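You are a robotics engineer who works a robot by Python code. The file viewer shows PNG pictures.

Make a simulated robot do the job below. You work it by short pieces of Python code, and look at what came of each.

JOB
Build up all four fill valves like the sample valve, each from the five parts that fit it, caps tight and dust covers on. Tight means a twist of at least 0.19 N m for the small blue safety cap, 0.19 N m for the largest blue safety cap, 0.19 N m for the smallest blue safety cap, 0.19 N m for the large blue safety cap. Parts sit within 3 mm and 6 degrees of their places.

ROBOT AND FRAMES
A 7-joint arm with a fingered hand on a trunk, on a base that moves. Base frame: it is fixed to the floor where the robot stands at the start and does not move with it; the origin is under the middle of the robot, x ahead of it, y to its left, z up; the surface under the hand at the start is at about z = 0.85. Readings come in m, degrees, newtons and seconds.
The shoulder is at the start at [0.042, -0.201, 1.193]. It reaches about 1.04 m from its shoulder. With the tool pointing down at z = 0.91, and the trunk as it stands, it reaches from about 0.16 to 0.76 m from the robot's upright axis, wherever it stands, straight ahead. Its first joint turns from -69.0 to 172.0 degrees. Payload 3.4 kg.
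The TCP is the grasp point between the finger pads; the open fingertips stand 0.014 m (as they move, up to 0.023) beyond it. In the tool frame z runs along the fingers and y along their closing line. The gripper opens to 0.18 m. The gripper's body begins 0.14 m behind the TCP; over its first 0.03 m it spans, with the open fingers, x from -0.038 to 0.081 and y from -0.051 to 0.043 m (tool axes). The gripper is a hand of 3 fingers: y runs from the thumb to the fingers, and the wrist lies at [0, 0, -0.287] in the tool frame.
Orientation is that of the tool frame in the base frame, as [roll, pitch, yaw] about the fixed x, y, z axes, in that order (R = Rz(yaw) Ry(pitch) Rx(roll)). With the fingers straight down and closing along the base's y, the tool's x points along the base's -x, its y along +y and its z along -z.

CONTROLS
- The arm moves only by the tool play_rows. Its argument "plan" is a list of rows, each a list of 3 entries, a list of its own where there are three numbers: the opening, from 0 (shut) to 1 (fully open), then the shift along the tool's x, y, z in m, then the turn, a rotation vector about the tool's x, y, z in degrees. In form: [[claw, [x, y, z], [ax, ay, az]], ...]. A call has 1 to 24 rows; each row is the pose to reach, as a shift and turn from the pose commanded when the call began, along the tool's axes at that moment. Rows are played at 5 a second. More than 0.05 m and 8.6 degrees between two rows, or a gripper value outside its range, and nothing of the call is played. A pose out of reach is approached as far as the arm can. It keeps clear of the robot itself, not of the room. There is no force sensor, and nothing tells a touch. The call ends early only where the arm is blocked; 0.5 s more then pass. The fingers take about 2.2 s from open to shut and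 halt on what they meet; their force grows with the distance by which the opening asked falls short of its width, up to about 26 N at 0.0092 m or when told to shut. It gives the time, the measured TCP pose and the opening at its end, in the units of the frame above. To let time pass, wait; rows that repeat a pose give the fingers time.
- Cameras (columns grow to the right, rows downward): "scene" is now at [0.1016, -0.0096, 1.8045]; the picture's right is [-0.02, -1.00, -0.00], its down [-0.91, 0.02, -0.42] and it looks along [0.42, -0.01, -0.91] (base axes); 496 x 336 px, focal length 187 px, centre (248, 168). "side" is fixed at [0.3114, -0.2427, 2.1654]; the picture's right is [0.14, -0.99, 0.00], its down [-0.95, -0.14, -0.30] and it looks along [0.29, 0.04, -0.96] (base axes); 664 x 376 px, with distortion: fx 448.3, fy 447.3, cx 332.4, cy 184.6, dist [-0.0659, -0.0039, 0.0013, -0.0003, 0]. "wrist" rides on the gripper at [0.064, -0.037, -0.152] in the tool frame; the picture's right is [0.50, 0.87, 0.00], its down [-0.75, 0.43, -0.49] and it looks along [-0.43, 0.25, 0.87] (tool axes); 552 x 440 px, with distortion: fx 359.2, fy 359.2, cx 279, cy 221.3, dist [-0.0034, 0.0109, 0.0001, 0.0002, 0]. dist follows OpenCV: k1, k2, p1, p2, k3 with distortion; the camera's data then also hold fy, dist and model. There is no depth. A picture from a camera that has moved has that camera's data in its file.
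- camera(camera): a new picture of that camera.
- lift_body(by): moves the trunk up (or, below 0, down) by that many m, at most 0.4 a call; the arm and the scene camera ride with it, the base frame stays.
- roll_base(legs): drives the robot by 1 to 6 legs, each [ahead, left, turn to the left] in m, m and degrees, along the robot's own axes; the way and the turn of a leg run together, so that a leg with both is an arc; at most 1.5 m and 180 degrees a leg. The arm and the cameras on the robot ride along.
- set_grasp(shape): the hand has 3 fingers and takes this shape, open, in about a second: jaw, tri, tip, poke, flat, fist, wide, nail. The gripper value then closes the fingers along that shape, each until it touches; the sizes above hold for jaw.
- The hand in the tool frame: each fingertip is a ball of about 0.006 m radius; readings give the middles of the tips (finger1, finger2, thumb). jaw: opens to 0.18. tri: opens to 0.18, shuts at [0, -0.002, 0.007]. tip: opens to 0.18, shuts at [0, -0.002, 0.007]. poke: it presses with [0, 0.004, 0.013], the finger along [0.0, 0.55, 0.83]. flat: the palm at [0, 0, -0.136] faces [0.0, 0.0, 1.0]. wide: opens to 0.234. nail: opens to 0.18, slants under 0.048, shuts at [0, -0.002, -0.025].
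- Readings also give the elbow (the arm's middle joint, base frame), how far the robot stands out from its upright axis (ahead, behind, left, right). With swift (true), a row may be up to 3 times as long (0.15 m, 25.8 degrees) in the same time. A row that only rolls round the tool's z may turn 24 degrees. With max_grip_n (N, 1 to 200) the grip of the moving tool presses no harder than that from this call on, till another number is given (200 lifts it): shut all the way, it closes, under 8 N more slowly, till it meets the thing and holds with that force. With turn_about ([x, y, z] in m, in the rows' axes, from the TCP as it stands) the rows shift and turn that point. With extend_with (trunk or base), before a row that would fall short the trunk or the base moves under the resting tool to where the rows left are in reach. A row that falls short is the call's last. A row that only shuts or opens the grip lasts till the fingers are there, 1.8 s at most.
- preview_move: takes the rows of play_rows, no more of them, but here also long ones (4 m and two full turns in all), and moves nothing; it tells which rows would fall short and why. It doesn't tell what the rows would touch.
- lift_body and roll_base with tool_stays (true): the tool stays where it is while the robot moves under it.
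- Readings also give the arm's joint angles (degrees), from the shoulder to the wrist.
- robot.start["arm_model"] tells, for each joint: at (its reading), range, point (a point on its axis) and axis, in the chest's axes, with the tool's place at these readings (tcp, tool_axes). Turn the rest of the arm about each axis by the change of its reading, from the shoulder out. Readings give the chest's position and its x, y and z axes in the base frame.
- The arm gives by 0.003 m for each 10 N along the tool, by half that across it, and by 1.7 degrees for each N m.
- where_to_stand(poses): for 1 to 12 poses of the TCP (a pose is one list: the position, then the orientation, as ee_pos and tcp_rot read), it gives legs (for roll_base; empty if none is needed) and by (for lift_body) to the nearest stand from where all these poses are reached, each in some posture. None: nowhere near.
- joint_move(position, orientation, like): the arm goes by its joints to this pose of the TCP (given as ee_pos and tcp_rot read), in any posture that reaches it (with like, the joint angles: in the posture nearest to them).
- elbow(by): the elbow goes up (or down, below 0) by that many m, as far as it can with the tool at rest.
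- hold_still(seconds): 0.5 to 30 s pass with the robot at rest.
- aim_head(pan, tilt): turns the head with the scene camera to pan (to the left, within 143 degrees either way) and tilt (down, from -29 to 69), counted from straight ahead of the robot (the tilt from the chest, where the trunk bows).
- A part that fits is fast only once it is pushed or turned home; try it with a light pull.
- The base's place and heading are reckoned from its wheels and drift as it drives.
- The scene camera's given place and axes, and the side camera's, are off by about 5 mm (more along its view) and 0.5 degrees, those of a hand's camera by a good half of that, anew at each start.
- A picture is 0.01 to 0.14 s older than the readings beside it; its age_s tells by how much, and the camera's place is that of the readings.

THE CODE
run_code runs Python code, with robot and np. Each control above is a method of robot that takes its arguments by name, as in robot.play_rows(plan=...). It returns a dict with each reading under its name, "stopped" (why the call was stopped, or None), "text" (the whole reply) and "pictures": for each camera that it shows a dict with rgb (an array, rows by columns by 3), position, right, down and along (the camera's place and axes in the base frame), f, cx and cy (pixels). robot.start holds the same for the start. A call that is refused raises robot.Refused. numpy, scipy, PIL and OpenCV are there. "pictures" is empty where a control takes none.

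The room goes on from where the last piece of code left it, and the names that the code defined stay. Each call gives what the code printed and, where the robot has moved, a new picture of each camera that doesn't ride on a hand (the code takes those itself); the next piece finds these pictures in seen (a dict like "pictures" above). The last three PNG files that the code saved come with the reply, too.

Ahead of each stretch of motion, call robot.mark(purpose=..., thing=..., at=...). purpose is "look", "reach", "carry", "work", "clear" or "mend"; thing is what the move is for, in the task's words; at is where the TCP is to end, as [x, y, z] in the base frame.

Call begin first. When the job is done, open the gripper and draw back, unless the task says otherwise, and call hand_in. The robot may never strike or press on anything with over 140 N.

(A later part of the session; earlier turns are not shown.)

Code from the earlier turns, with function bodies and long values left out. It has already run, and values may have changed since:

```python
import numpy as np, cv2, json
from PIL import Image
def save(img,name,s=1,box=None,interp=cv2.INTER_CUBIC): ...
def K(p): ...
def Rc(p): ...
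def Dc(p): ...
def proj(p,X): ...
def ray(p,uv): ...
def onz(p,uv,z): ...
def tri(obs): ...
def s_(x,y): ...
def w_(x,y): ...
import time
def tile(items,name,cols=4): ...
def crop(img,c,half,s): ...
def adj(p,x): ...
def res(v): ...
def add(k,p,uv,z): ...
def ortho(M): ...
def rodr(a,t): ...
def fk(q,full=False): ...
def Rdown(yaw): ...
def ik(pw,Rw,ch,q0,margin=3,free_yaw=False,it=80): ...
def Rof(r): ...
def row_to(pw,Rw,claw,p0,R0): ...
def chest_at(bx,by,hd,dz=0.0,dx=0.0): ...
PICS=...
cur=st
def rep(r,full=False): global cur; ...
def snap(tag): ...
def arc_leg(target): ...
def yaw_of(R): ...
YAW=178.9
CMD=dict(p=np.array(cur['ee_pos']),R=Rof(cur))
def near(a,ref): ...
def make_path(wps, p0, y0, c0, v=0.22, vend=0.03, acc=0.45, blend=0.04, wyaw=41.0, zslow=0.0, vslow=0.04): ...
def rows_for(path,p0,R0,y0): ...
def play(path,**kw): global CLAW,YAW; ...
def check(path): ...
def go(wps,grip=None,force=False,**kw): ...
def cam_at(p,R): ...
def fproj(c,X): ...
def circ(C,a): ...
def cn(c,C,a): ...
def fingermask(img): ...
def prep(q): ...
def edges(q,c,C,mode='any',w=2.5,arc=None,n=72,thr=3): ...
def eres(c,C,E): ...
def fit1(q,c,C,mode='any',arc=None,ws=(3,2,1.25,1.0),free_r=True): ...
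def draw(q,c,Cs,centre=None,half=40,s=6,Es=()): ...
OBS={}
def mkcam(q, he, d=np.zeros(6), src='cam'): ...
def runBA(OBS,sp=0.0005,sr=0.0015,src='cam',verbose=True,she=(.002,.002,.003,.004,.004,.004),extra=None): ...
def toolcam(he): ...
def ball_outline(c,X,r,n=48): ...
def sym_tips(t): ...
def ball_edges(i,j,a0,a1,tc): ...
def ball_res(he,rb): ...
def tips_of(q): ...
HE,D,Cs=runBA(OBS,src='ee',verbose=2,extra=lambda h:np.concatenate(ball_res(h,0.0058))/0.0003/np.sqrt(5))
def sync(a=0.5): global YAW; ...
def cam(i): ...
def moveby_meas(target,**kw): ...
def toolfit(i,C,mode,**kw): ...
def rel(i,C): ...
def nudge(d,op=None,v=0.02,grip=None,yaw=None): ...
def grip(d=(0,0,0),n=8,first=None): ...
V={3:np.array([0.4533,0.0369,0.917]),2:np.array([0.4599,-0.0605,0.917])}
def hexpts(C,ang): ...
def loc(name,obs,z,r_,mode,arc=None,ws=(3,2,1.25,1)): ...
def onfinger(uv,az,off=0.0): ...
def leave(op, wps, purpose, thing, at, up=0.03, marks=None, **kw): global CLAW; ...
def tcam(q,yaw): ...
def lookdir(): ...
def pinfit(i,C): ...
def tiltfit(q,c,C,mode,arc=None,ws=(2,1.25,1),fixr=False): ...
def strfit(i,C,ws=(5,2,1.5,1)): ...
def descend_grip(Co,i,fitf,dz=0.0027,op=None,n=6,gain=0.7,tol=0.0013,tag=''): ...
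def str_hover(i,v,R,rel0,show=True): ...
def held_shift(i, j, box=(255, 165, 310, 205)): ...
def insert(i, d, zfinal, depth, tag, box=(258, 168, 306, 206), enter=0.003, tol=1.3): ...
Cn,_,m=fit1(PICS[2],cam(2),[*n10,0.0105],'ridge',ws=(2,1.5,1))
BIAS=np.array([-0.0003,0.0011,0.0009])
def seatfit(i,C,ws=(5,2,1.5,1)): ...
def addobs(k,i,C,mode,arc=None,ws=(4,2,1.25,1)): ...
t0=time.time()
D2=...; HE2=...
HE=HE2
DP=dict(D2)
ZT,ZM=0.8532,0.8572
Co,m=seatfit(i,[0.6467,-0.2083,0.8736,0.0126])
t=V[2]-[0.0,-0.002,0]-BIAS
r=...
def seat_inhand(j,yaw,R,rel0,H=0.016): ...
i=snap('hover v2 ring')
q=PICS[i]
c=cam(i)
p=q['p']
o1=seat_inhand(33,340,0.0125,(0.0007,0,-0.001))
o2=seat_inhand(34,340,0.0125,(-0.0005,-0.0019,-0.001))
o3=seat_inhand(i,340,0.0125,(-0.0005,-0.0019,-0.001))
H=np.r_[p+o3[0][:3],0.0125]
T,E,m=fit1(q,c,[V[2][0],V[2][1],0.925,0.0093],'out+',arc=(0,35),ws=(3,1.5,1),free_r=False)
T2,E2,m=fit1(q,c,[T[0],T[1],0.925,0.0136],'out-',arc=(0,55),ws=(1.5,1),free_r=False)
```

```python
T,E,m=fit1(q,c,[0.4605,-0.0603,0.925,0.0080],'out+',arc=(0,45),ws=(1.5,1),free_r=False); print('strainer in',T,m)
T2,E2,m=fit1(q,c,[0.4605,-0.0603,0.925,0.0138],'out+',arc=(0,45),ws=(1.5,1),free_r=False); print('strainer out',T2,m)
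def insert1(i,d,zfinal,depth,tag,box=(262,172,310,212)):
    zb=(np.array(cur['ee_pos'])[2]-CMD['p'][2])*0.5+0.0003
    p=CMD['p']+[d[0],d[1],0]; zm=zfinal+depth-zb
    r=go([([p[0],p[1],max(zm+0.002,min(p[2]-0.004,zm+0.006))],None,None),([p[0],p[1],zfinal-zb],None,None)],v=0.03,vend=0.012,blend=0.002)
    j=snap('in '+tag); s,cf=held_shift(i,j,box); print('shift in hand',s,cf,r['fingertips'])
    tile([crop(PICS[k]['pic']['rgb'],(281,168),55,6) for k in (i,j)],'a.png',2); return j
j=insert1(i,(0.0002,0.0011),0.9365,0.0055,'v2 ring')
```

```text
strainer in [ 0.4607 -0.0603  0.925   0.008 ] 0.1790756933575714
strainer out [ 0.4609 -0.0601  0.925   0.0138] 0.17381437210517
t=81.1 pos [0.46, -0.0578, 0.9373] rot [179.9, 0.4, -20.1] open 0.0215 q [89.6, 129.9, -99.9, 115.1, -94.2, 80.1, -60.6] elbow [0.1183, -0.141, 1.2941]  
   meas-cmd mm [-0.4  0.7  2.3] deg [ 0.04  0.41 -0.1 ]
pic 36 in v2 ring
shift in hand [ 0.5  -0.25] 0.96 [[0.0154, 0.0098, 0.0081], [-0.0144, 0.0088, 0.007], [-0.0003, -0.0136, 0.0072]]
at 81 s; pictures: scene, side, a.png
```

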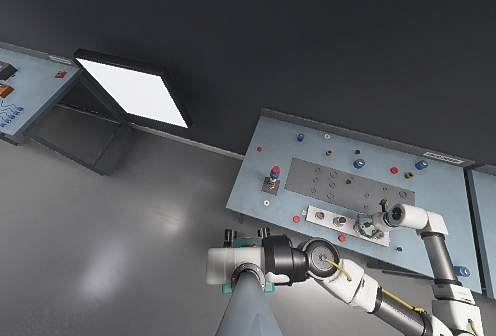

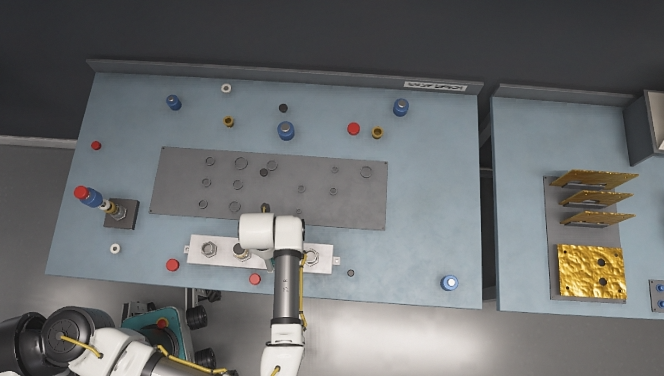

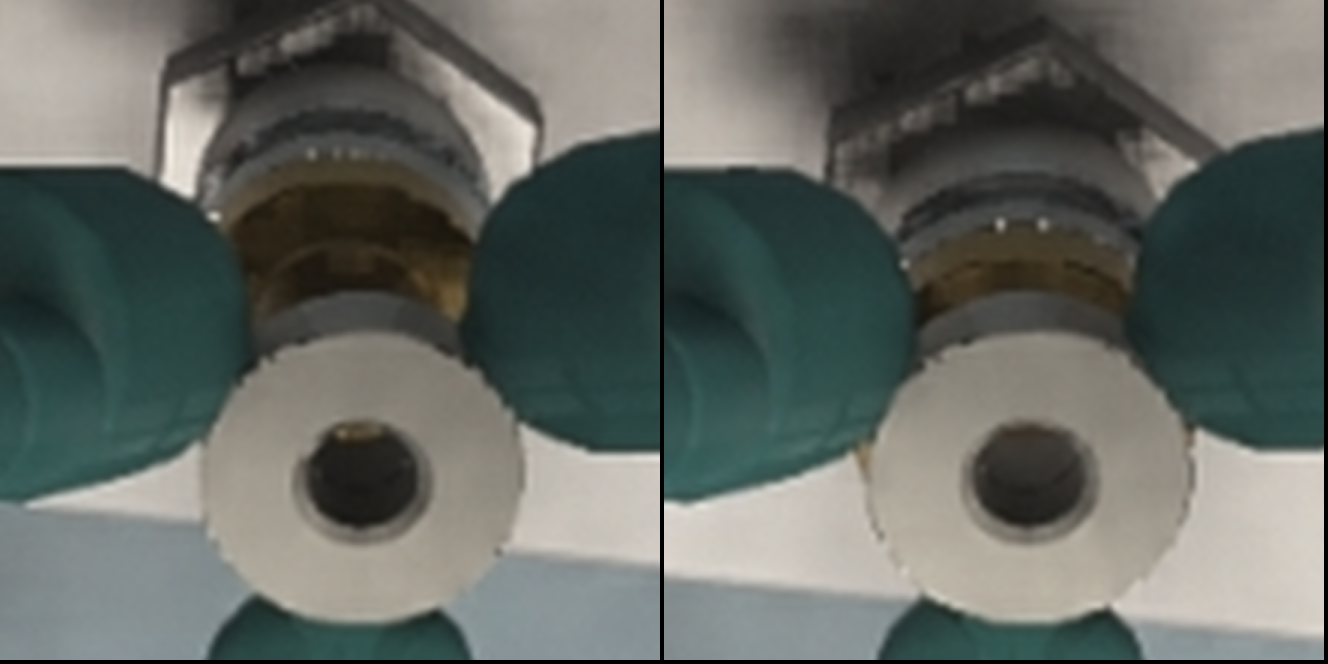

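```python
g=np.array([0.4392,-0.2779,0.882]); BIAS=np.array([-0.0003,0.0008,0.001]); t=g-BIAS; p=CMD['p']
r=leave(0.038,[([p[0],p[1],0.972],None,None),([t[0],t[1],0.962],330,0.032),([t[0],t[1],0.904],None,None)],'reach','smallest black-headed pin',g,marks='smallest white seat',blend=[0.02,0.04],zslow=0.012,vslow=0.03,vend=0.015)
i=snap('hover pinC'); q=PICS[i]; c=cam(i)
Co,m=pinfit(i,[0.4392,-0.2779,0.879,0.010]); print(Co,m,rel(i,Co)*1e3)
Cf,tl,m=tiltfit(q,c,[*Co[:3],0.008],'out-'); print(Cf,tl,m)
Image.fromarray(draw(q,c,[Co,Cf,[Co[0],Co[1],ZT,0.0035]],half=60,s=7)).save('a.png')
```

```text
t=82.4 pos [0.4602, -0.0577, 0.9375] rot [179.9, 0.3, -20.0] open 0.0392 q [89.6, 129.9, -99.9, 115.1, -94.2, 80.1, -60.6] elbow [0.1206, -0.1425, 1.2952]  
   meas-cmd mm [-0.2  0.8  2.5] deg [0.01 0.32 0.  ]
t=85.1 pos [0.4388, -0.2778, 0.9062] rot [179.9, 0.3, -29.9] open 0.0331 q [94.2, 130.8, -104.5, 79.1, -90.2, 77.8, -87.8] elbow [0.1147, -0.1387, 1.2725]  
   meas-cmd mm [-0.7  0.9  2.2] deg [0.06 0.31 0.1 ]
pic 37 hover pinC
[ 0.4391 -0.2775  0.879   0.0099] 0.14537798888733341 [  0.3386   0.2644 -27.2   ]
[ 0.4391 -0.2775  0.879   0.008 ] [ 1.5301 -0.6151] 0.12404727366047393
at 85 s; pictures: scene, side, a.png
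```

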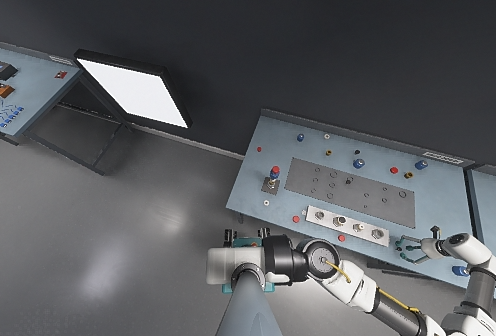

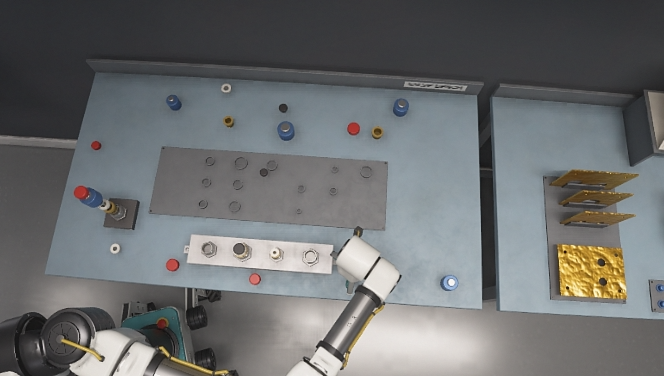

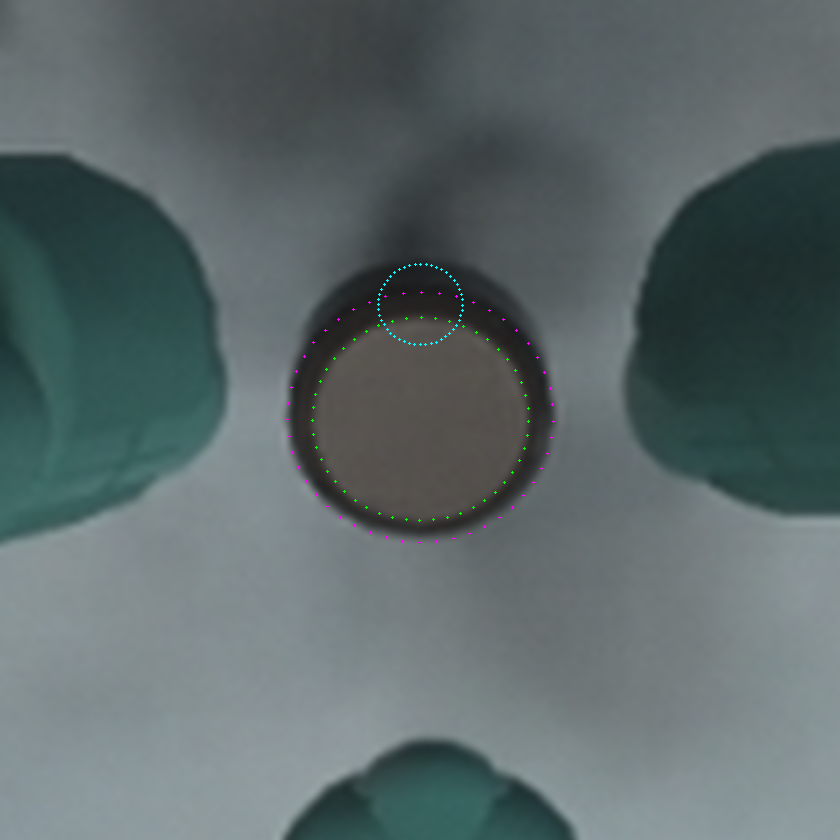

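```python
def pinfit2(i,C,ws=(4,2,1.25,1)):
    C2,E,m=fit1(PICS[i],cam(i),C,'out-',ws=ws); return C2,m
i,C,ok=descend_grip(Cf,i,pinfit2,dz=0.0024,op=0.029,n=4,tol=0.001,tag='pinC')
for j in (i-1,i):
    print(tiltfit(PICS[j],tcam(PICS[j],330),[*(rel(j,C)),0.008],'out-'))
```

```text
t=86.1 pos [0.439, -0.2781, 0.881] rot [179.9, 0.3, -29.9] open 0.0281 q [95.6, 130.2, -108.4, 77.9, -90.3, 74.9, -88.1] elbow [0.1198, -0.1383, 1.2669]  
   meas-cmd mm [-0.7  0.4  1. ] deg [0.06 0.31 0.1 ]
pic 38 at pinC
[ 0.4394 -0.278   0.879   0.0081] 0.13 [ 0.4403  0.1496 -2.    ]
t=87.2 pos [0.4386, -0.2782, 0.8802] rot [179.9, 0.3, -29.9] open 0.0154 q [95.5, 130.3, -108.5, 78.0, -90.3, 74.8, -88.1] elbow [0.1167, -0.1407, 1.2665]  
   meas-cmd mm [-1.1  0.3  0.2] deg [0.06 0.31 0.1 ]
[[0.0124, 0.007, 0.008], [-0.0117, 0.0064, 0.0069], [0.0008, -0.0149, 0.0073]]
pic 39 grip pinC
[ 0.4393 -0.2785  0.879   0.008 ] 0.19 [ 0.6934 -0.3209 -1.2   ]
(array([ 0.0005,  0.0001, -0.002 ,  0.008 ]), array([-0.0533,  2.3126]), np.float64(0.10686240521419672))
(array([ 0.0007, -0.0003, -0.0012,  0.008 ]), array([1.4748, 2.5201]), np.float64(0.14096809344219274))
at 87 s; pictures: scene, side, a.png
```

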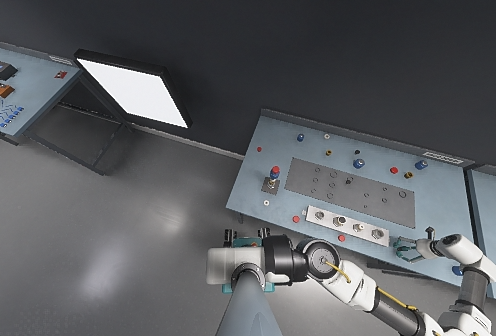

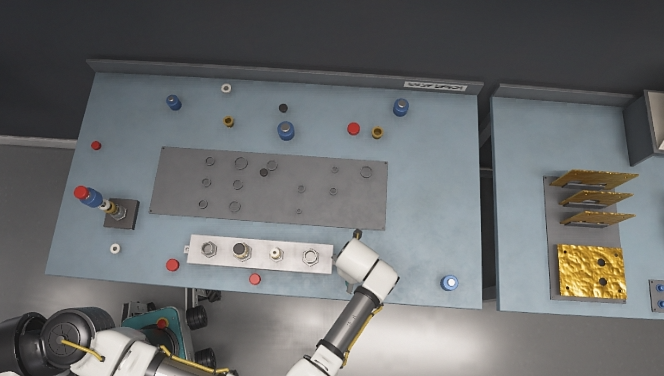

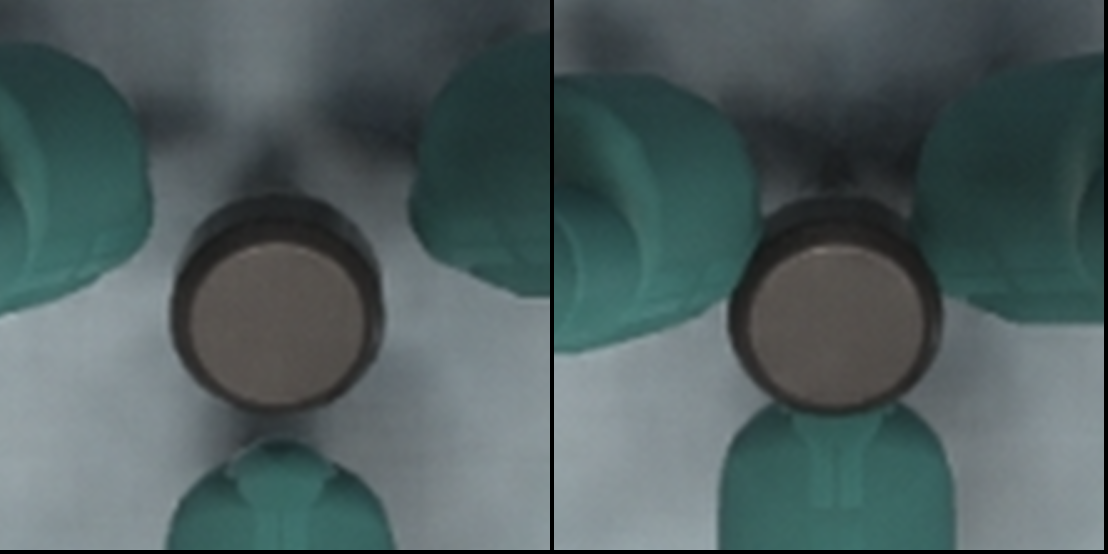

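```python
robot.mark(purpose='carry',thing='smallest black-headed pin',at=[0.46,-0.0605,0.945])
p=CMD['p']; t=V[2]+[0.0003,0.0002,0]-[0.0005,0,0]-BIAS
r=go([([p[0],p[1],0.982],None,None),([t[0],t[1],0.99],None,None),([t[0],t[1],0.971],None,None)],blend=[0.05,0.016],zslow=0.01,vslow=0.03,vend=0.015); print(r['fingertips'])
def pin_hover(i,v,R,rel0):
    q=PICS[i]; c=cam(i); p=q['p']   # R: the body's radius
    C,tl,m=tiltfit(q,tcam(q,YAW),[*rel0,R-0.006],'out-'); print('in hand',C*1e3,tl,round(m,2))
    H=np.r_[p+C[:3],C[3]]
    T0,E,m0=fit1(q,c,[V[v][0],V[v][1],0.933,R-0.0090],'out+',arc=(0,60),ws=(4,2,1.5,1),free_r=False)
    T1,E,m1=fit1(q,c,[T0[0],T0[1],0.925,R-0.0015],'any',arc=(0,50),ws=(1.5,1),free_r=False)
    print('head',H,'seat bore',T0,round(m0,2),'seat lower edge',T1,round(m1,2))
    Image.fromarray(draw(q,c,[H,T0,T1,[H[0],H[1],H[2]-0.026,R-0.0105]],centre=(281,165),half=48,s=10)).save('b.png')
    return H,T0,T1,tl
i=snap('hover v2 pin'); H,T0,T1,tl=pin_hover(i,2,0.014,(0.0006,-0.0003,-0.0016))
```

```text
t=89.9 pos [0.4602, -0.0608, 0.9718] rot [179.9, 0.3, -29.9] open 0.0161 q [87.3, 130.9, -93.5, 115.8, -90.8, 83.7, -51.6] elbow [0.1133, -0.1405, 1.306]  
   meas-cmd mm [0.2 0.3 0.8] deg [0.06 0.31 0.1 ]
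[[0.0124, 0.007, 0.008], [-0.0102, 0.0075, 0.0072], [0.0008, -0.0149, 0.0073]]
pic 40 hover v2 pin
in hand [ 0.947  -0.0484 -1.6     8.0454] [1.305  0.9577] 0.12
head [ 0.4611 -0.0608  0.9702  0.008 ] seat bore [ 0.4613 -0.0597  0.933   0.005 ] 0.3 seat lower edge [ 0.4612 -0.0605  0.925   0.0125] 0.17
at 90 s; pictures: scene, side, b.png
```

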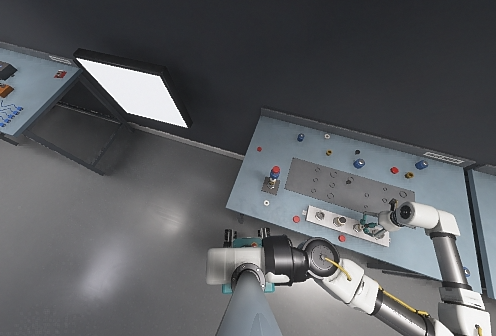

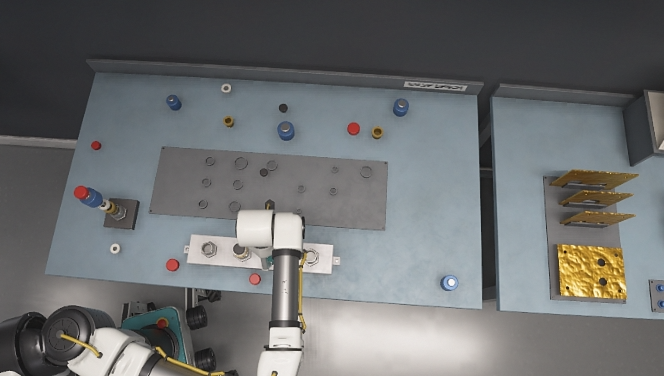

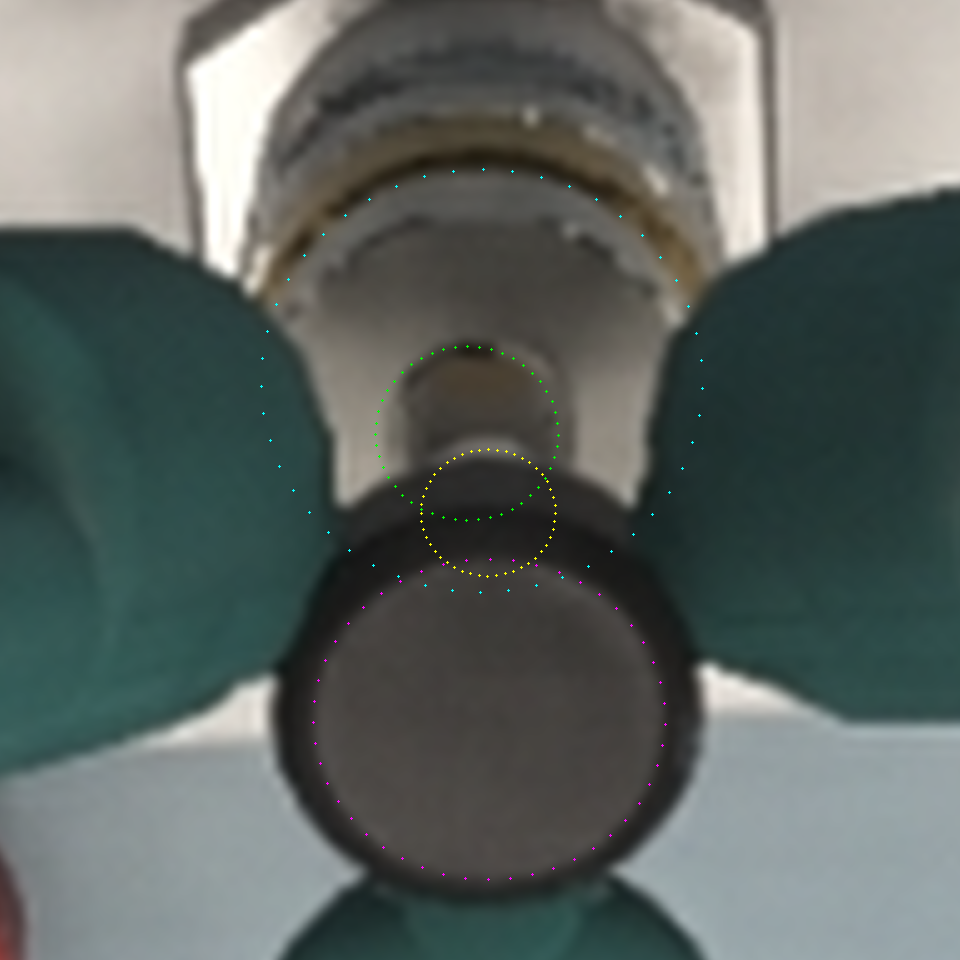

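```python
ok=insert(i,(-0.0004,0.0002),0.945,0.0156,'v2 pin',box=(263,166,301,208))
```

```text
t=90.9 pos [0.4586, -0.0598, 0.9578] rot [179.9, 0.3, -29.9] open 0.0162 q [87.2, 130.7, -95.7, 115.6, -91.8, 81.6, -51.5] elbow [0.1165, -0.1371, 1.3046]  
   meas-cmd mm [-1.   1.1  0.9] deg [0.06 0.31 0.1 ]
pic 41 mouth v2 pin
shift in hand [-0.5  0. ] 0.9
t=91.7 pos [0.4579, -0.0603, 0.9465] rot [179.9, 0.3, -29.9] open 0.0162 q [88.7, 130.4, -98.6, 115.3, -93.4, 80.3, -51.3] elbow [0.1162, -0.1376, 1.2988]  
   meas-cmd mm [-1.7  0.6  2.2] deg [0.06 0.31 0.1 ]
pic 42 in v2 pin
shift in hand [-0.5  0. ] 0.89
at 92 s; pictures: scene, side, a.png
```

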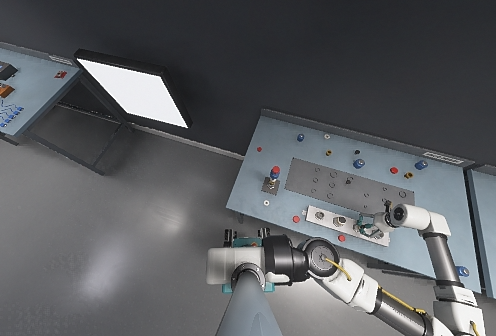

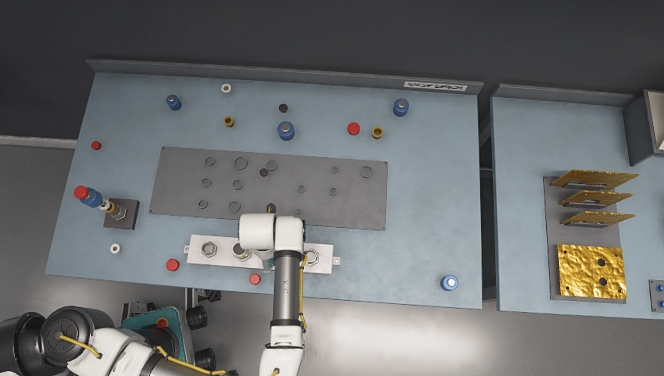

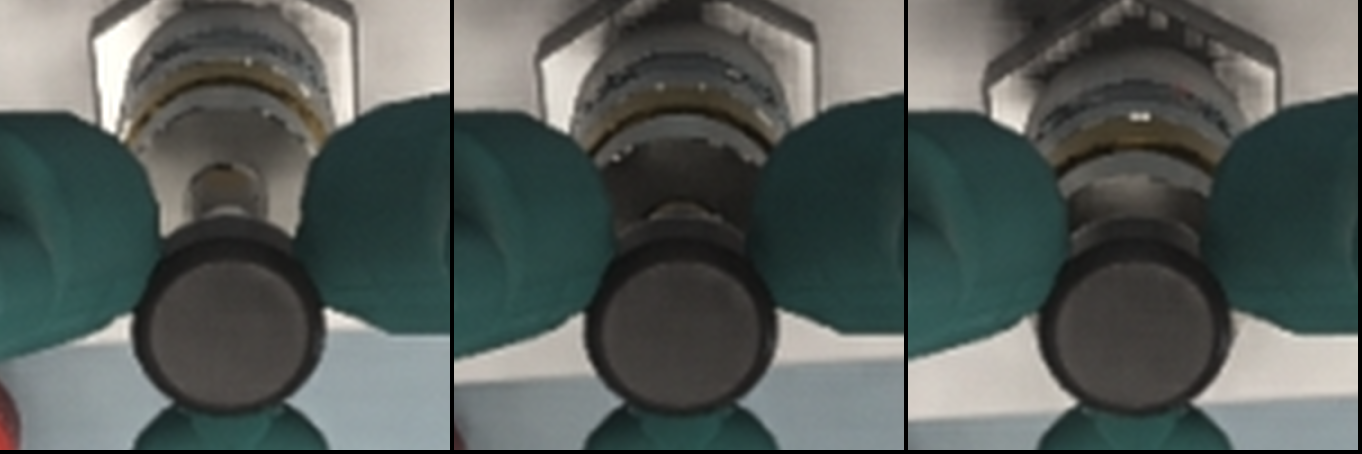

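```python
IMS=[]
Cb=loc('bushB',{2:(739,850)},0.8832,0.0157,[-.7,-.5,.3],ws=(1.5,1.25,1))
g=np.array([Cb[0],Cb[1],0.886]); t=g-BIAS; p=CMD['p']
r=leave(0.036,[([p[0],p[1],0.982],None,None),([t[0],t[1],0.972],290,0.046),([t[0],t[1],0.91],None,None)],'reach','small brass strainer',g,marks='smallest black-headed pin',blend=[0.02,0.04],zslow=0.012,vslow=0.03,vend=0.015)
i=snap('hover bushB'); q=PICS[i]; c=cam(i)
Co,m=strfit(i,[Cb[0],Cb[1],0.8832,0.016],ws=(9,5,2,1.5,1)); print(Co,m,rel(i,Co)*1e3)
Image.fromarray(draw(q,c,[Co,[Co[0],Co[1],Co[2]-0.008,0.016],[Co[0],Co[1],ZT,0.0123]],half=70,s=6)).save('b.png')
```

```text
bushB 2 [0.8529 0.1629 0.8832 0.0146] 67 0.18
t=93.1 pos [0.4602, -0.0609, 0.9461] rot [179.9, 0.3, -29.9] open 0.0334 q [88.6, 130.3, -98.7, 115.2, -93.4, 80.3, -51.3] elbow [0.1178, -0.1389, 1.3]  
   meas-cmd mm [0.6 0.  1.8] deg [0.06 0.31 0.1 ]
t=97.5 pos [0.8549, 0.1613, 0.91] rot [179.9, 0.0, -70.0] open 0.0464 q [83.5, 60.4, -93.1, 53.8, -87.7, 80.0, -3.0] elbow [0.5237, 0.0343, 1.2636]  
   meas-cmd mm [ 1.7 -0.8  0. ] deg [-0.03  0.09 -0.  ]
pic 43 hover bushB
[0.86   0.1669 0.8832 0.0106] 0.09556159359984992 [  5.0985   5.5817 -26.8   ]
at 97 s; pictures: scene, side, b.png
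```

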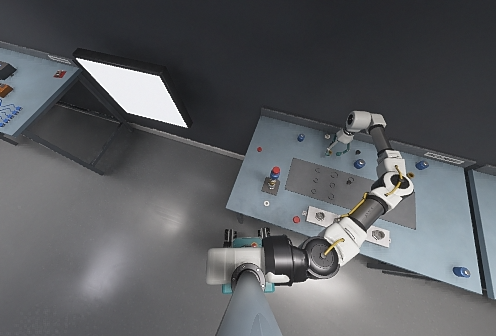

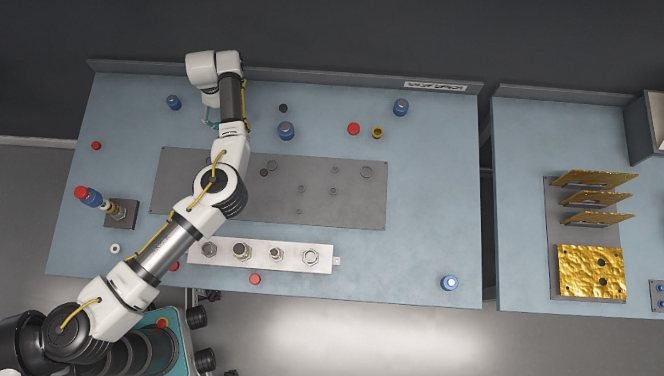

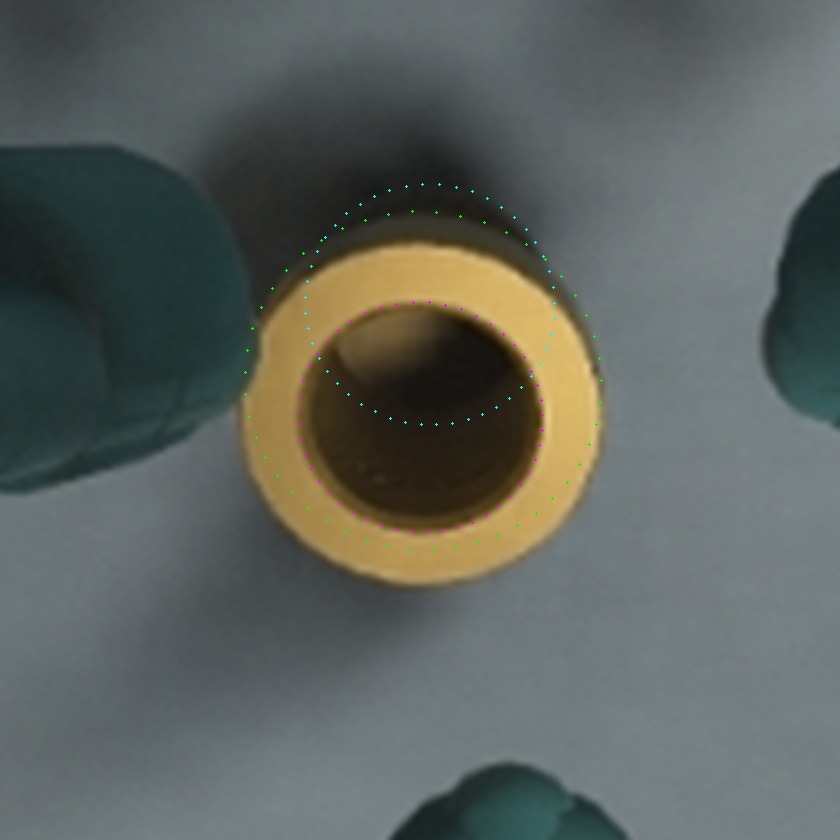

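```python
ZT=0.8522
def strfit(i,C,ws=(3,2,1.5,1)):
    C2,E,m=fit1(PICS[i],cam(i),C,'any',arc=(180,115),ws=ws); return C2,m
Co,m=strfit(i,[0.8596,0.1673,0.882,0.016]); print(Co,m,rel(i,Co)*1e3)
i,C,ok=descend_grip(Co,i,strfit,dz=0.003,op=0.042,gain=0.95,n=6,tag='bushB')
```

```text
[0.8595 0.1673 0.882  0.0156] 0.14750078789981286 [  4.6457   6.0373 -28.    ]
t=98.5 pos [0.858, 0.1682, 0.885] rot [179.9, 0.0, -70.0] open 0.0404 q [81.0, 58.5, -93.0, 51.3, -87.2, 77.7, -3.7] elbow [0.5273, 0.0394, 1.2543]  
   meas-cmd mm [0.3 0.3 0.3] deg [-0.03  0.09 -0.  ]
pic 44 at bushB
[0.8588 0.1687 0.882  0.0156] 0.14 [ 0.8498  0.4964 -3.    ]
t=99.9 pos [0.858, 0.1686, 0.8846] rot [179.9, 0.0, -70.0] open 0.0281 q [80.9, 58.5, -93.0, 51.3, -87.2, 77.7, -3.6] elbow [0.5273, 0.0394, 1.2543]  
   meas-cmd mm [ 0.3  0.7 -0.1] deg [-0.03  0.09 -0.  ]
[[0.0162, 0.0104, 0.0072], [-0.0171, 0.0102, 0.0074], [0.0007, -0.0194, 0.0073]]
pic 45 grip bushB
[0.8582 0.1692 0.882  0.0156] 0.17 [ 0.2449  0.5701 -2.6   ]
at 100 s; pictures: scene, side, a.png
```

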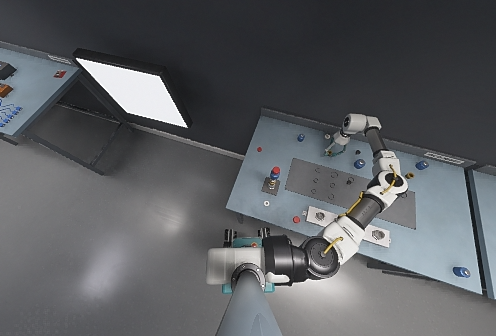

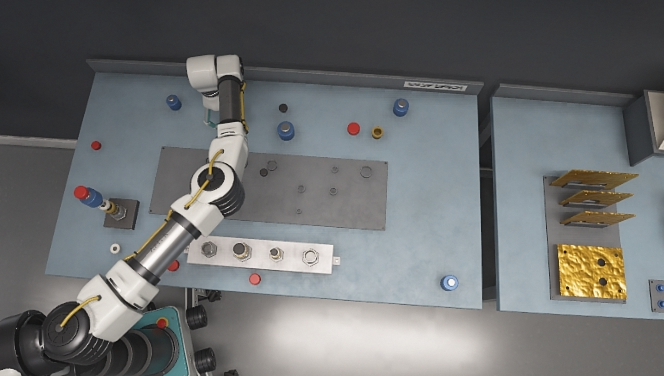

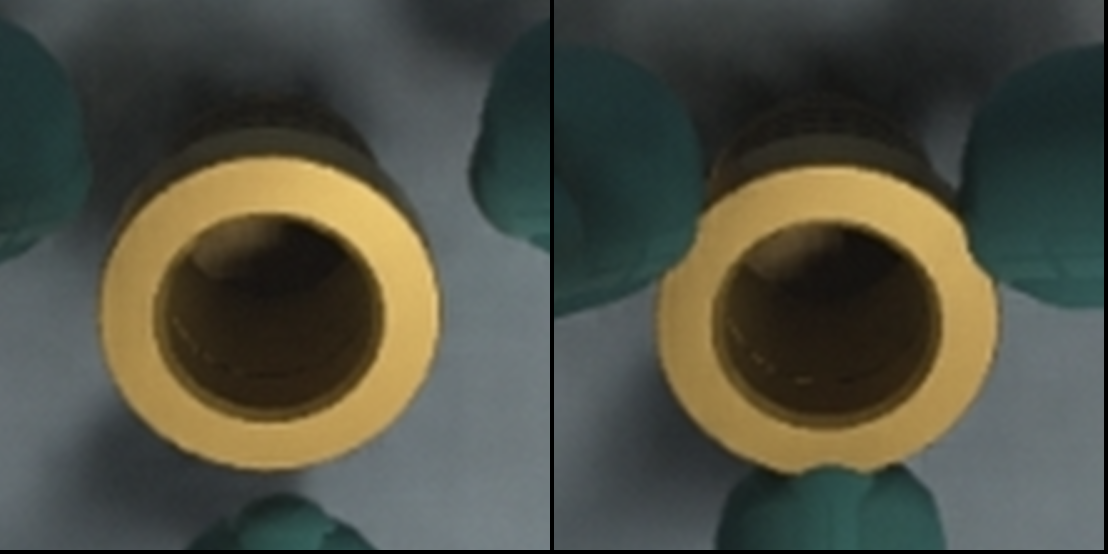

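```python
V[4]=np.array([0.4471,0.1350,0.9168]); V[1]=np.array([0.4668,-0.158,0.9168])
robot.mark(purpose='carry',thing='small brass strainer',at=[0.4471,0.135,0.928])
p=CMD['p']; t=V[4]-[0.0005,0.0,0]-BIAS
r=go([([p[0],p[1],0.97],None,None),([t[0],t[1],0.99],230,None),([t[0],t[1],0.962],None,None)],blend=[0.05,0.024],zslow=0.012,vslow=0.03,vend=0.015); print(r['fingertips'])
def str_hover(i,v,R,rel0):
    q=PICS[i]; c=cam(i); p=q['p']
    H,_,m=fit1(q,c,[*(p+rel0),R],'any',arc=(180,115),ws=(2.5,1.5,1))
    Ft,E2,m2=fit1(q,c,[H[0],H[1],H[2]-0.03,R-0.0039],'any',arc=(0,42),ws=(1.5,1),free_r=False)
    Bi,E,m3=fit1(q,c,[*V[v],R-0.0026],'out+',arc=(0,60),ws=(2.5,1.5,1),free_r=False)
    Bo,E3,m4=fit1(q,c,[*Bi[:3],R],'out-',arc=(0,55),ws=(1.5,1),free_r=False)
    print('top',H,round(m,2),'foot',Ft,round(m2,2),'\nbore',Bi,round(m3,2),'outer',Bo,round(m4,2))
    Image.fromarray(draw(q,c,[H,Ft,Bi,Bo],centre=(281,158),half=55,s=9)).save('b.png')
    return H,Ft,Bi,Bo
i=snap('hover v4 bush'); H,Ft,Bi,Bo=str_hover(i,4,0.016,np.array([0.0005,0,-0.0028]))
```

```text
t=104.4 pos [0.446, 0.1362, 0.962] rot [179.6, 0.0, -130.1] open 0.0289 q [87.4, 112.5, -95.4, 137.3, -95.4, 83.3, 89.0] elbow [0.2386, -0.1454, 1.2971]  
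   meas-cmd mm [-0.9  2.   0. ] deg [ 0.26  0.31 -0.1 ]
[[0.0174, 0.0094, 0.0068], [-0.0171, 0.0102, 0.0074], [0.0002, -0.0206, 0.007]]
pic 46 hover v4 bush
top [0.4467 0.1358 0.9592 0.0159] 0.14 foot [0.4467 0.1355 0.9292 0.0121] 0.13 
bore [0.4477 0.1354 0.9168 0.0134] 0.29 outer [0.4477 0.1354 0.9168 0.016 ] 9
at 104 s; pictures: scene, side, b.png
```

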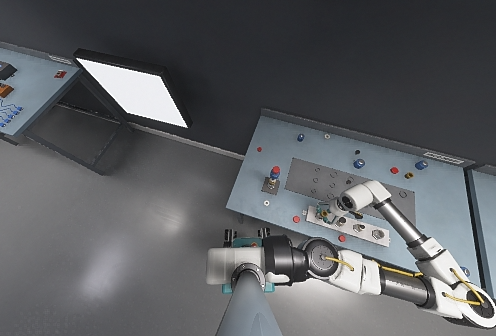

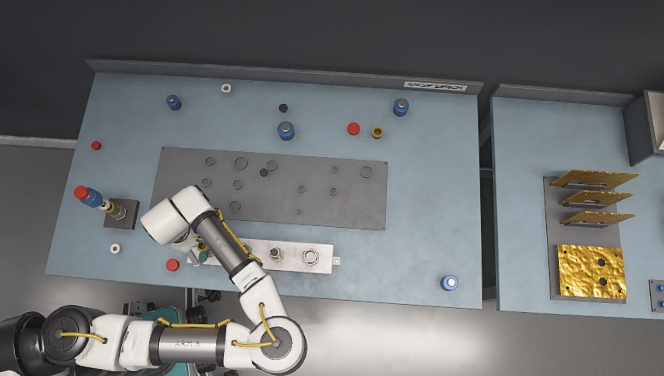

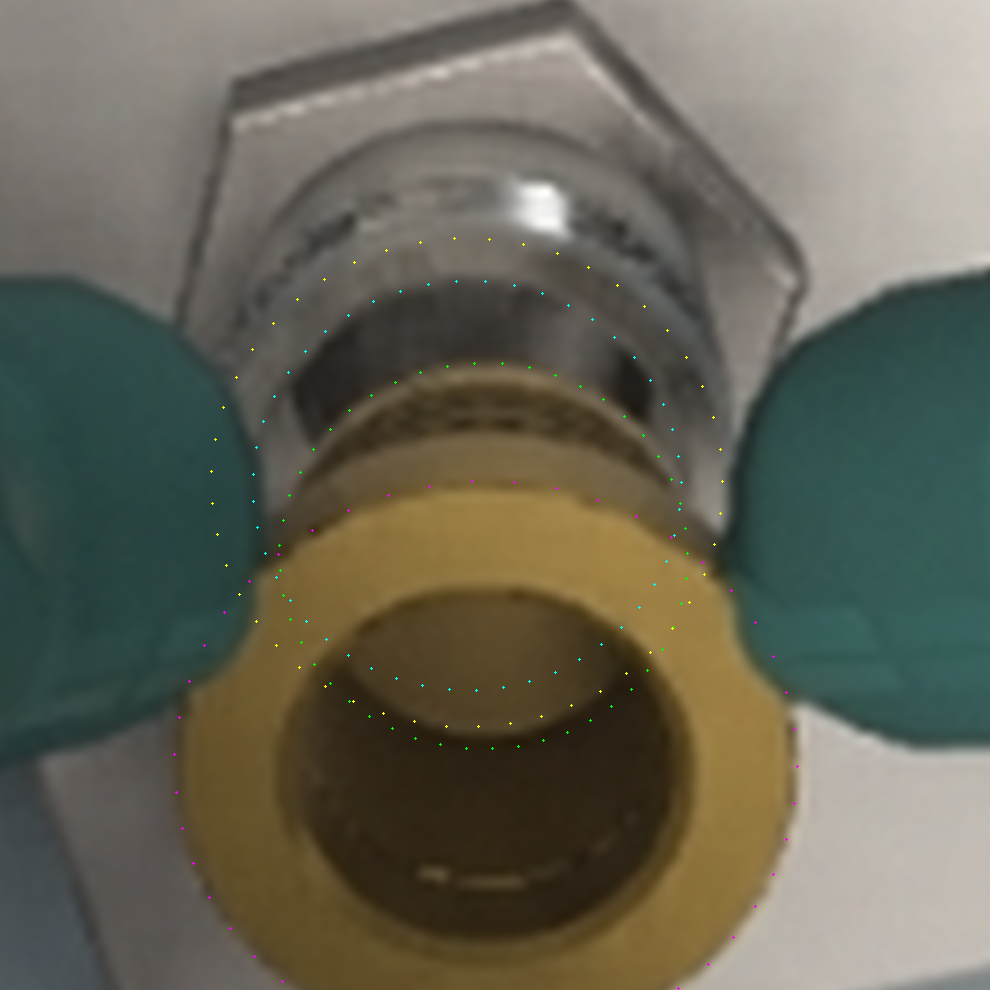

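```python
ok=insert(i,(0.0004,0.0),0.9248+0.0028,0.022,'v4 bush',box=(256,166,308,210))
# sample height: nipple top edge in picture 5, and the two fixed views
for z in (1.07,1.08,1.09):
    print(z,fproj(cam(5),circ([0.517,0.427,z,0.012],np.radians([260.])))*2)
Cs_=seen['scene']; Sd=seen['side']
save(Cs_['rgb'],'b.png',10,(250,150,370,240),cv2.INTER_LANCZOS4)
print({k:v for k,v in Cs_.items() if k!='rgb'})
```

```text
t=105.5 pos [0.4473, 0.1355, 0.947] rot [179.6, 0.0, -130.1] open 0.0289 q [86.2, 111.8, -97.4, 136.7, -97.3, 80.8, 89.3] elbow [0.2406, -0.1467, 1.2985]  
   meas-cmd mm [-0.   1.3  0.7] deg [ 0.26  0.31 -0.1 ]
pic 47 mouth v4 bush
shift in hand [0. 0.] 0.99
t=106.5 pos [0.4474, 0.136, 0.9288] rot [179.6, 0.0, -130.1] open 0.0293 q [87.3, 110.9, -102.3, 135.9, -100.3, 78.5, 89.8] elbow [0.2486, -0.1474, 1.295]  
   meas-cmd mm [0.1 1.8 1.5] deg [ 0.26  0.31 -0.1 ]
pic 48 in v4 bush
shift in hand [ 0.5 -0.5] 0.94
1.07 [[800.5139 820.5498]]
1.08 [[811.5407 857.3196]]
1.09 [[823.6979 897.7857]]
{'position': array([0.1415, 0.4189, 1.9045]), 'right': array([ 0.382 , -0.9241, -0.0059]), 'down': array([-0.8399, -0.3445, -0.4194]), 'along': array([ 0.3855,  0.1652, -0.9078]), 'f': 186.8, 'cx': 248.0, 'cy': 168.0, 'age_s': 0.017}
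at 106 s; pictures: scene, side, a.png, b.png
```

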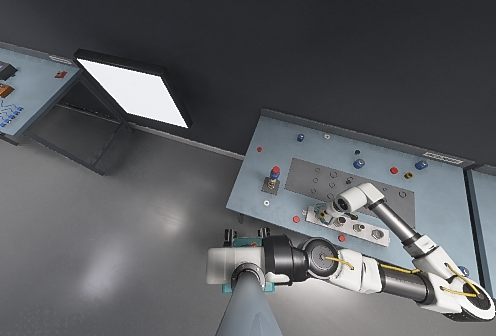

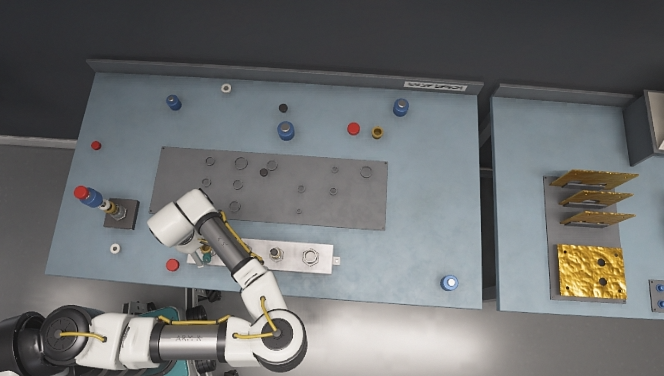

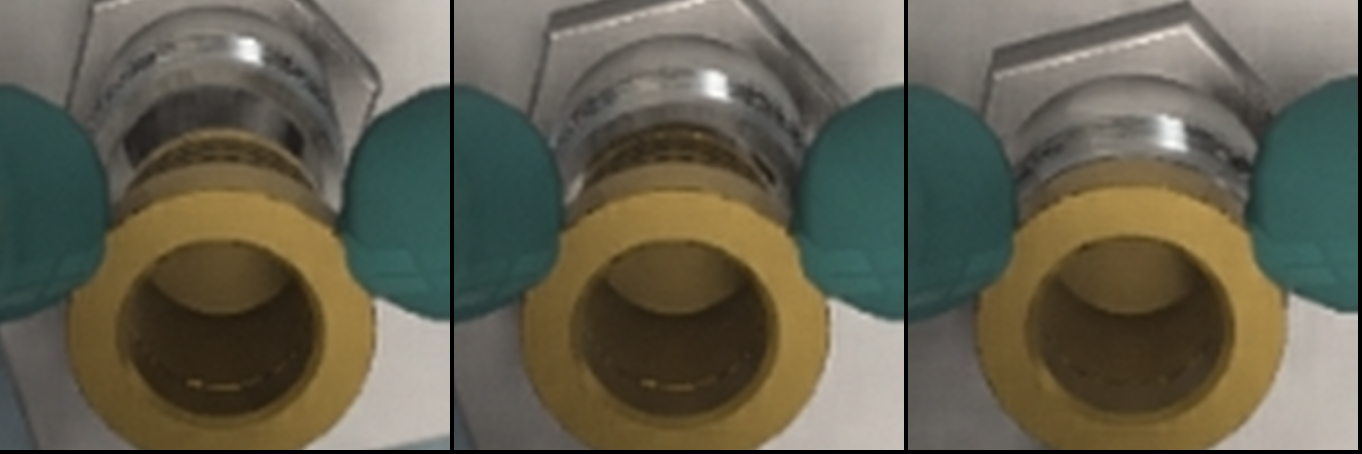

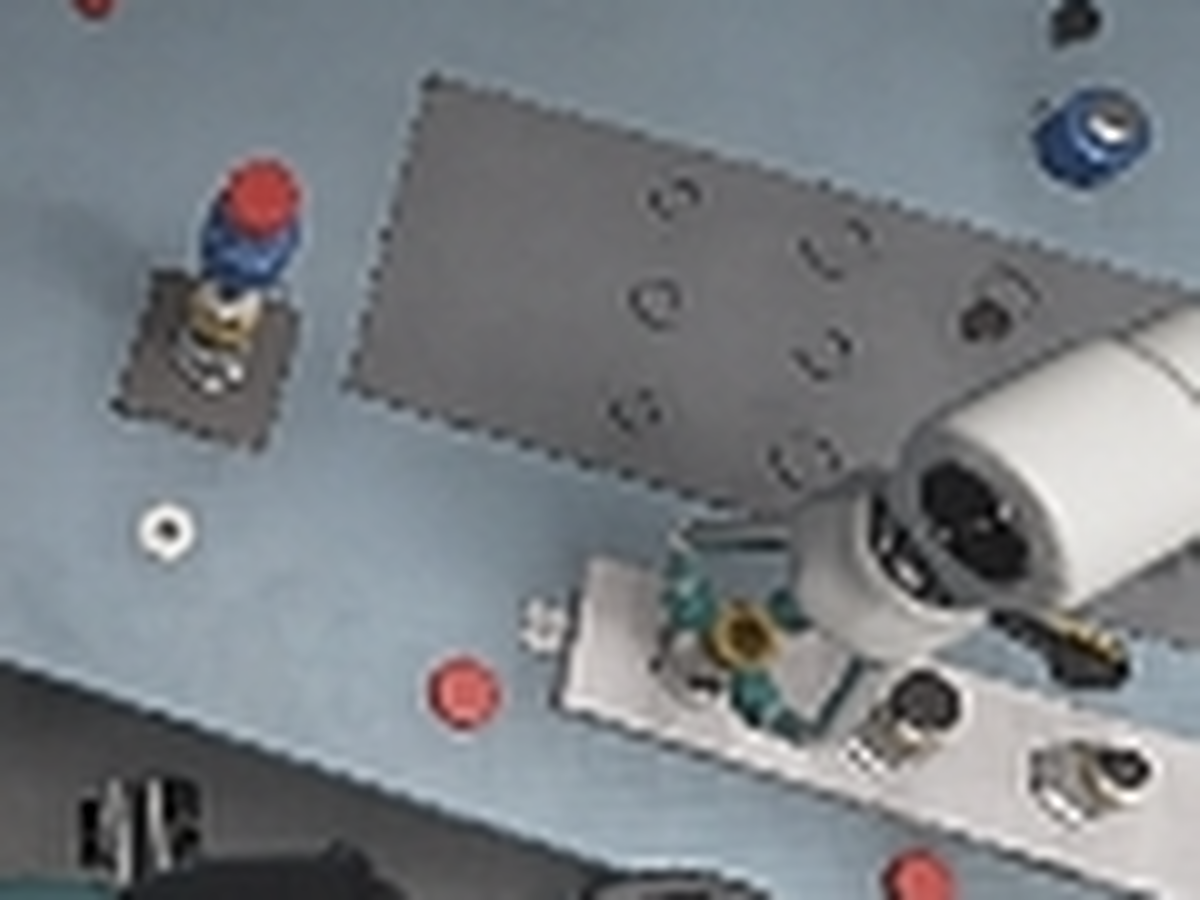

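```python
def chest(): return (np.array(cur['chest position']),ortho(np.array(cur['chest axes']).T))
def armpts(q_,ch):
    p,R,ps,axs=fk(q_,True); W=lambda x:ch[0]+ch[1]@x
    wr=p+R@[0,0,-0.287]; f5=ps[4]+axs[4]*((wr-ps[4])@axs[4]); u=(f5-wr); off=np.linalg.norm(u); u/=off
    segs=[(W(wr-0.035*u),W(f5+0.04*u),0.038),(W(f5),W(ps[4]-axs[4]*0.1),0.036),(W(ps[1]),W(ps[3]),0.05),(W(wr),W(p+R@[0,0,-0.136]),0.046)]
    return segs,W(ps[3]),off
def clearance(q_,ch,c=(0.517,0.427),top=1.108,rad=0.022):
    segs,el,off=armpts(q_,ch); out=[]
    for a,b,r_ in segs:
        X=a+np.linspace(0,1,40)[:,None]*(b-a); dr=np.maximum(np.linalg.norm(X[:,:2]-c,axis=1)-rad,0); dz=np.maximum(X[:,2]-top,0)
        out.append(np.hypot(dr,dz).min()-r_)
    return np.round(out,3),el.round(3),round(off,3)
ch=chest(); q_=np.array(cur['joint angles'])
for x in [(0.447,0.135,0.97,230),(0.43,0.28,0.96,220),(0.411,0.4215,0.95,213),(0.411,0.4215,0.872,213)]:
    q_,e=ik(x[:3],Rdown(x[3]),ch,q_); print(np.round(q_),clearance(q_,ch))
for q1 in (70,60,50,40):
    qq=q_.copy(); qq[0]=q1; qq[2]=q_[2]+(q_[0]-q1); qq,e=ik((0.411,0.4215,0.872),Rdown(213),ch,qq); print(np.round(qq),clearance(qq,ch))
for q1 in (95,110,125):
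    qq=q_.copy(); qq[0]=q1; qq,e=ik((0.411,0.4215,0.872),Rdown(213),ch,qq); print(np.round(qq),clearance(qq,ch))
```

```text
[ 90. 112. -97. 136. -95.  85.  88.] (array([0.264, 0.313, 0.35 , 0.232]), array([ 0.236, -0.151,  1.294]), np.float64(0.066))
[  99.   81. -109.  141.  -97.   82.  134.] (array([0.154, 0.156, 0.348, 0.102]), array([ 0.431, -0.073,  1.299]), np.float64(0.066))
[  95.   48. -106.  133.  -96.   79.  167.] (array([0.092, 0.096, 0.282, 0.038]), array([0.56 , 0.105, 1.31 ]), np.float64(0.066))
[  88.   46. -111.  129. -107.   73.  168.] (array([0.014, 0.021, 0.26 , 0.038]), array([0.563, 0.118, 1.269]), np.float64(0.066))
[  75.   48.  -97.  130. -110.   83.  164.] (array([0.014, 0.02 , 0.257, 0.038]), array([0.548, 0.096, 1.216]), np.float64(0.066))
[  67.   49.  -88.  130. -112.   88.  162.] (array([0.013, 0.018, 0.256, 0.038]), array([0.536, 0.088, 1.187]), np.float64(0.066))
[  60.   49.  -80.  130. -114.   92.  159.] (array([0.013, 0.017, 0.255, 0.038]), array([0.523, 0.082, 1.158]), np.float64(0.066))
[  53.   48.  -72.  130. -116.   97.  157.] (array([0.013, 0.016, 0.255, 0.038]), array([0.509, 0.079, 1.132]), np.float64(0.066))
[  90.   45. -114.  129. -106.   72.  168.] (array([0.015, 0.021, 0.261, 0.038]), array([0.565, 0.123, 1.279]), np.float64(0.066))
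[  93.   44. -117.  129. -106.   70.  169.] (array([0.015, 0.022, 0.262, 0.038]), array([0.567, 0.129, 1.291]), np.float64(0.066))
[  91.   44. -116.  129. -106.   71.  169.] (array([0.015, 0.022, 0.262, 0.038]), array([0.566, 0.126, 1.286]), np.float64(0.066))
at 106 s; pictures: none, as the robot has not moved
```

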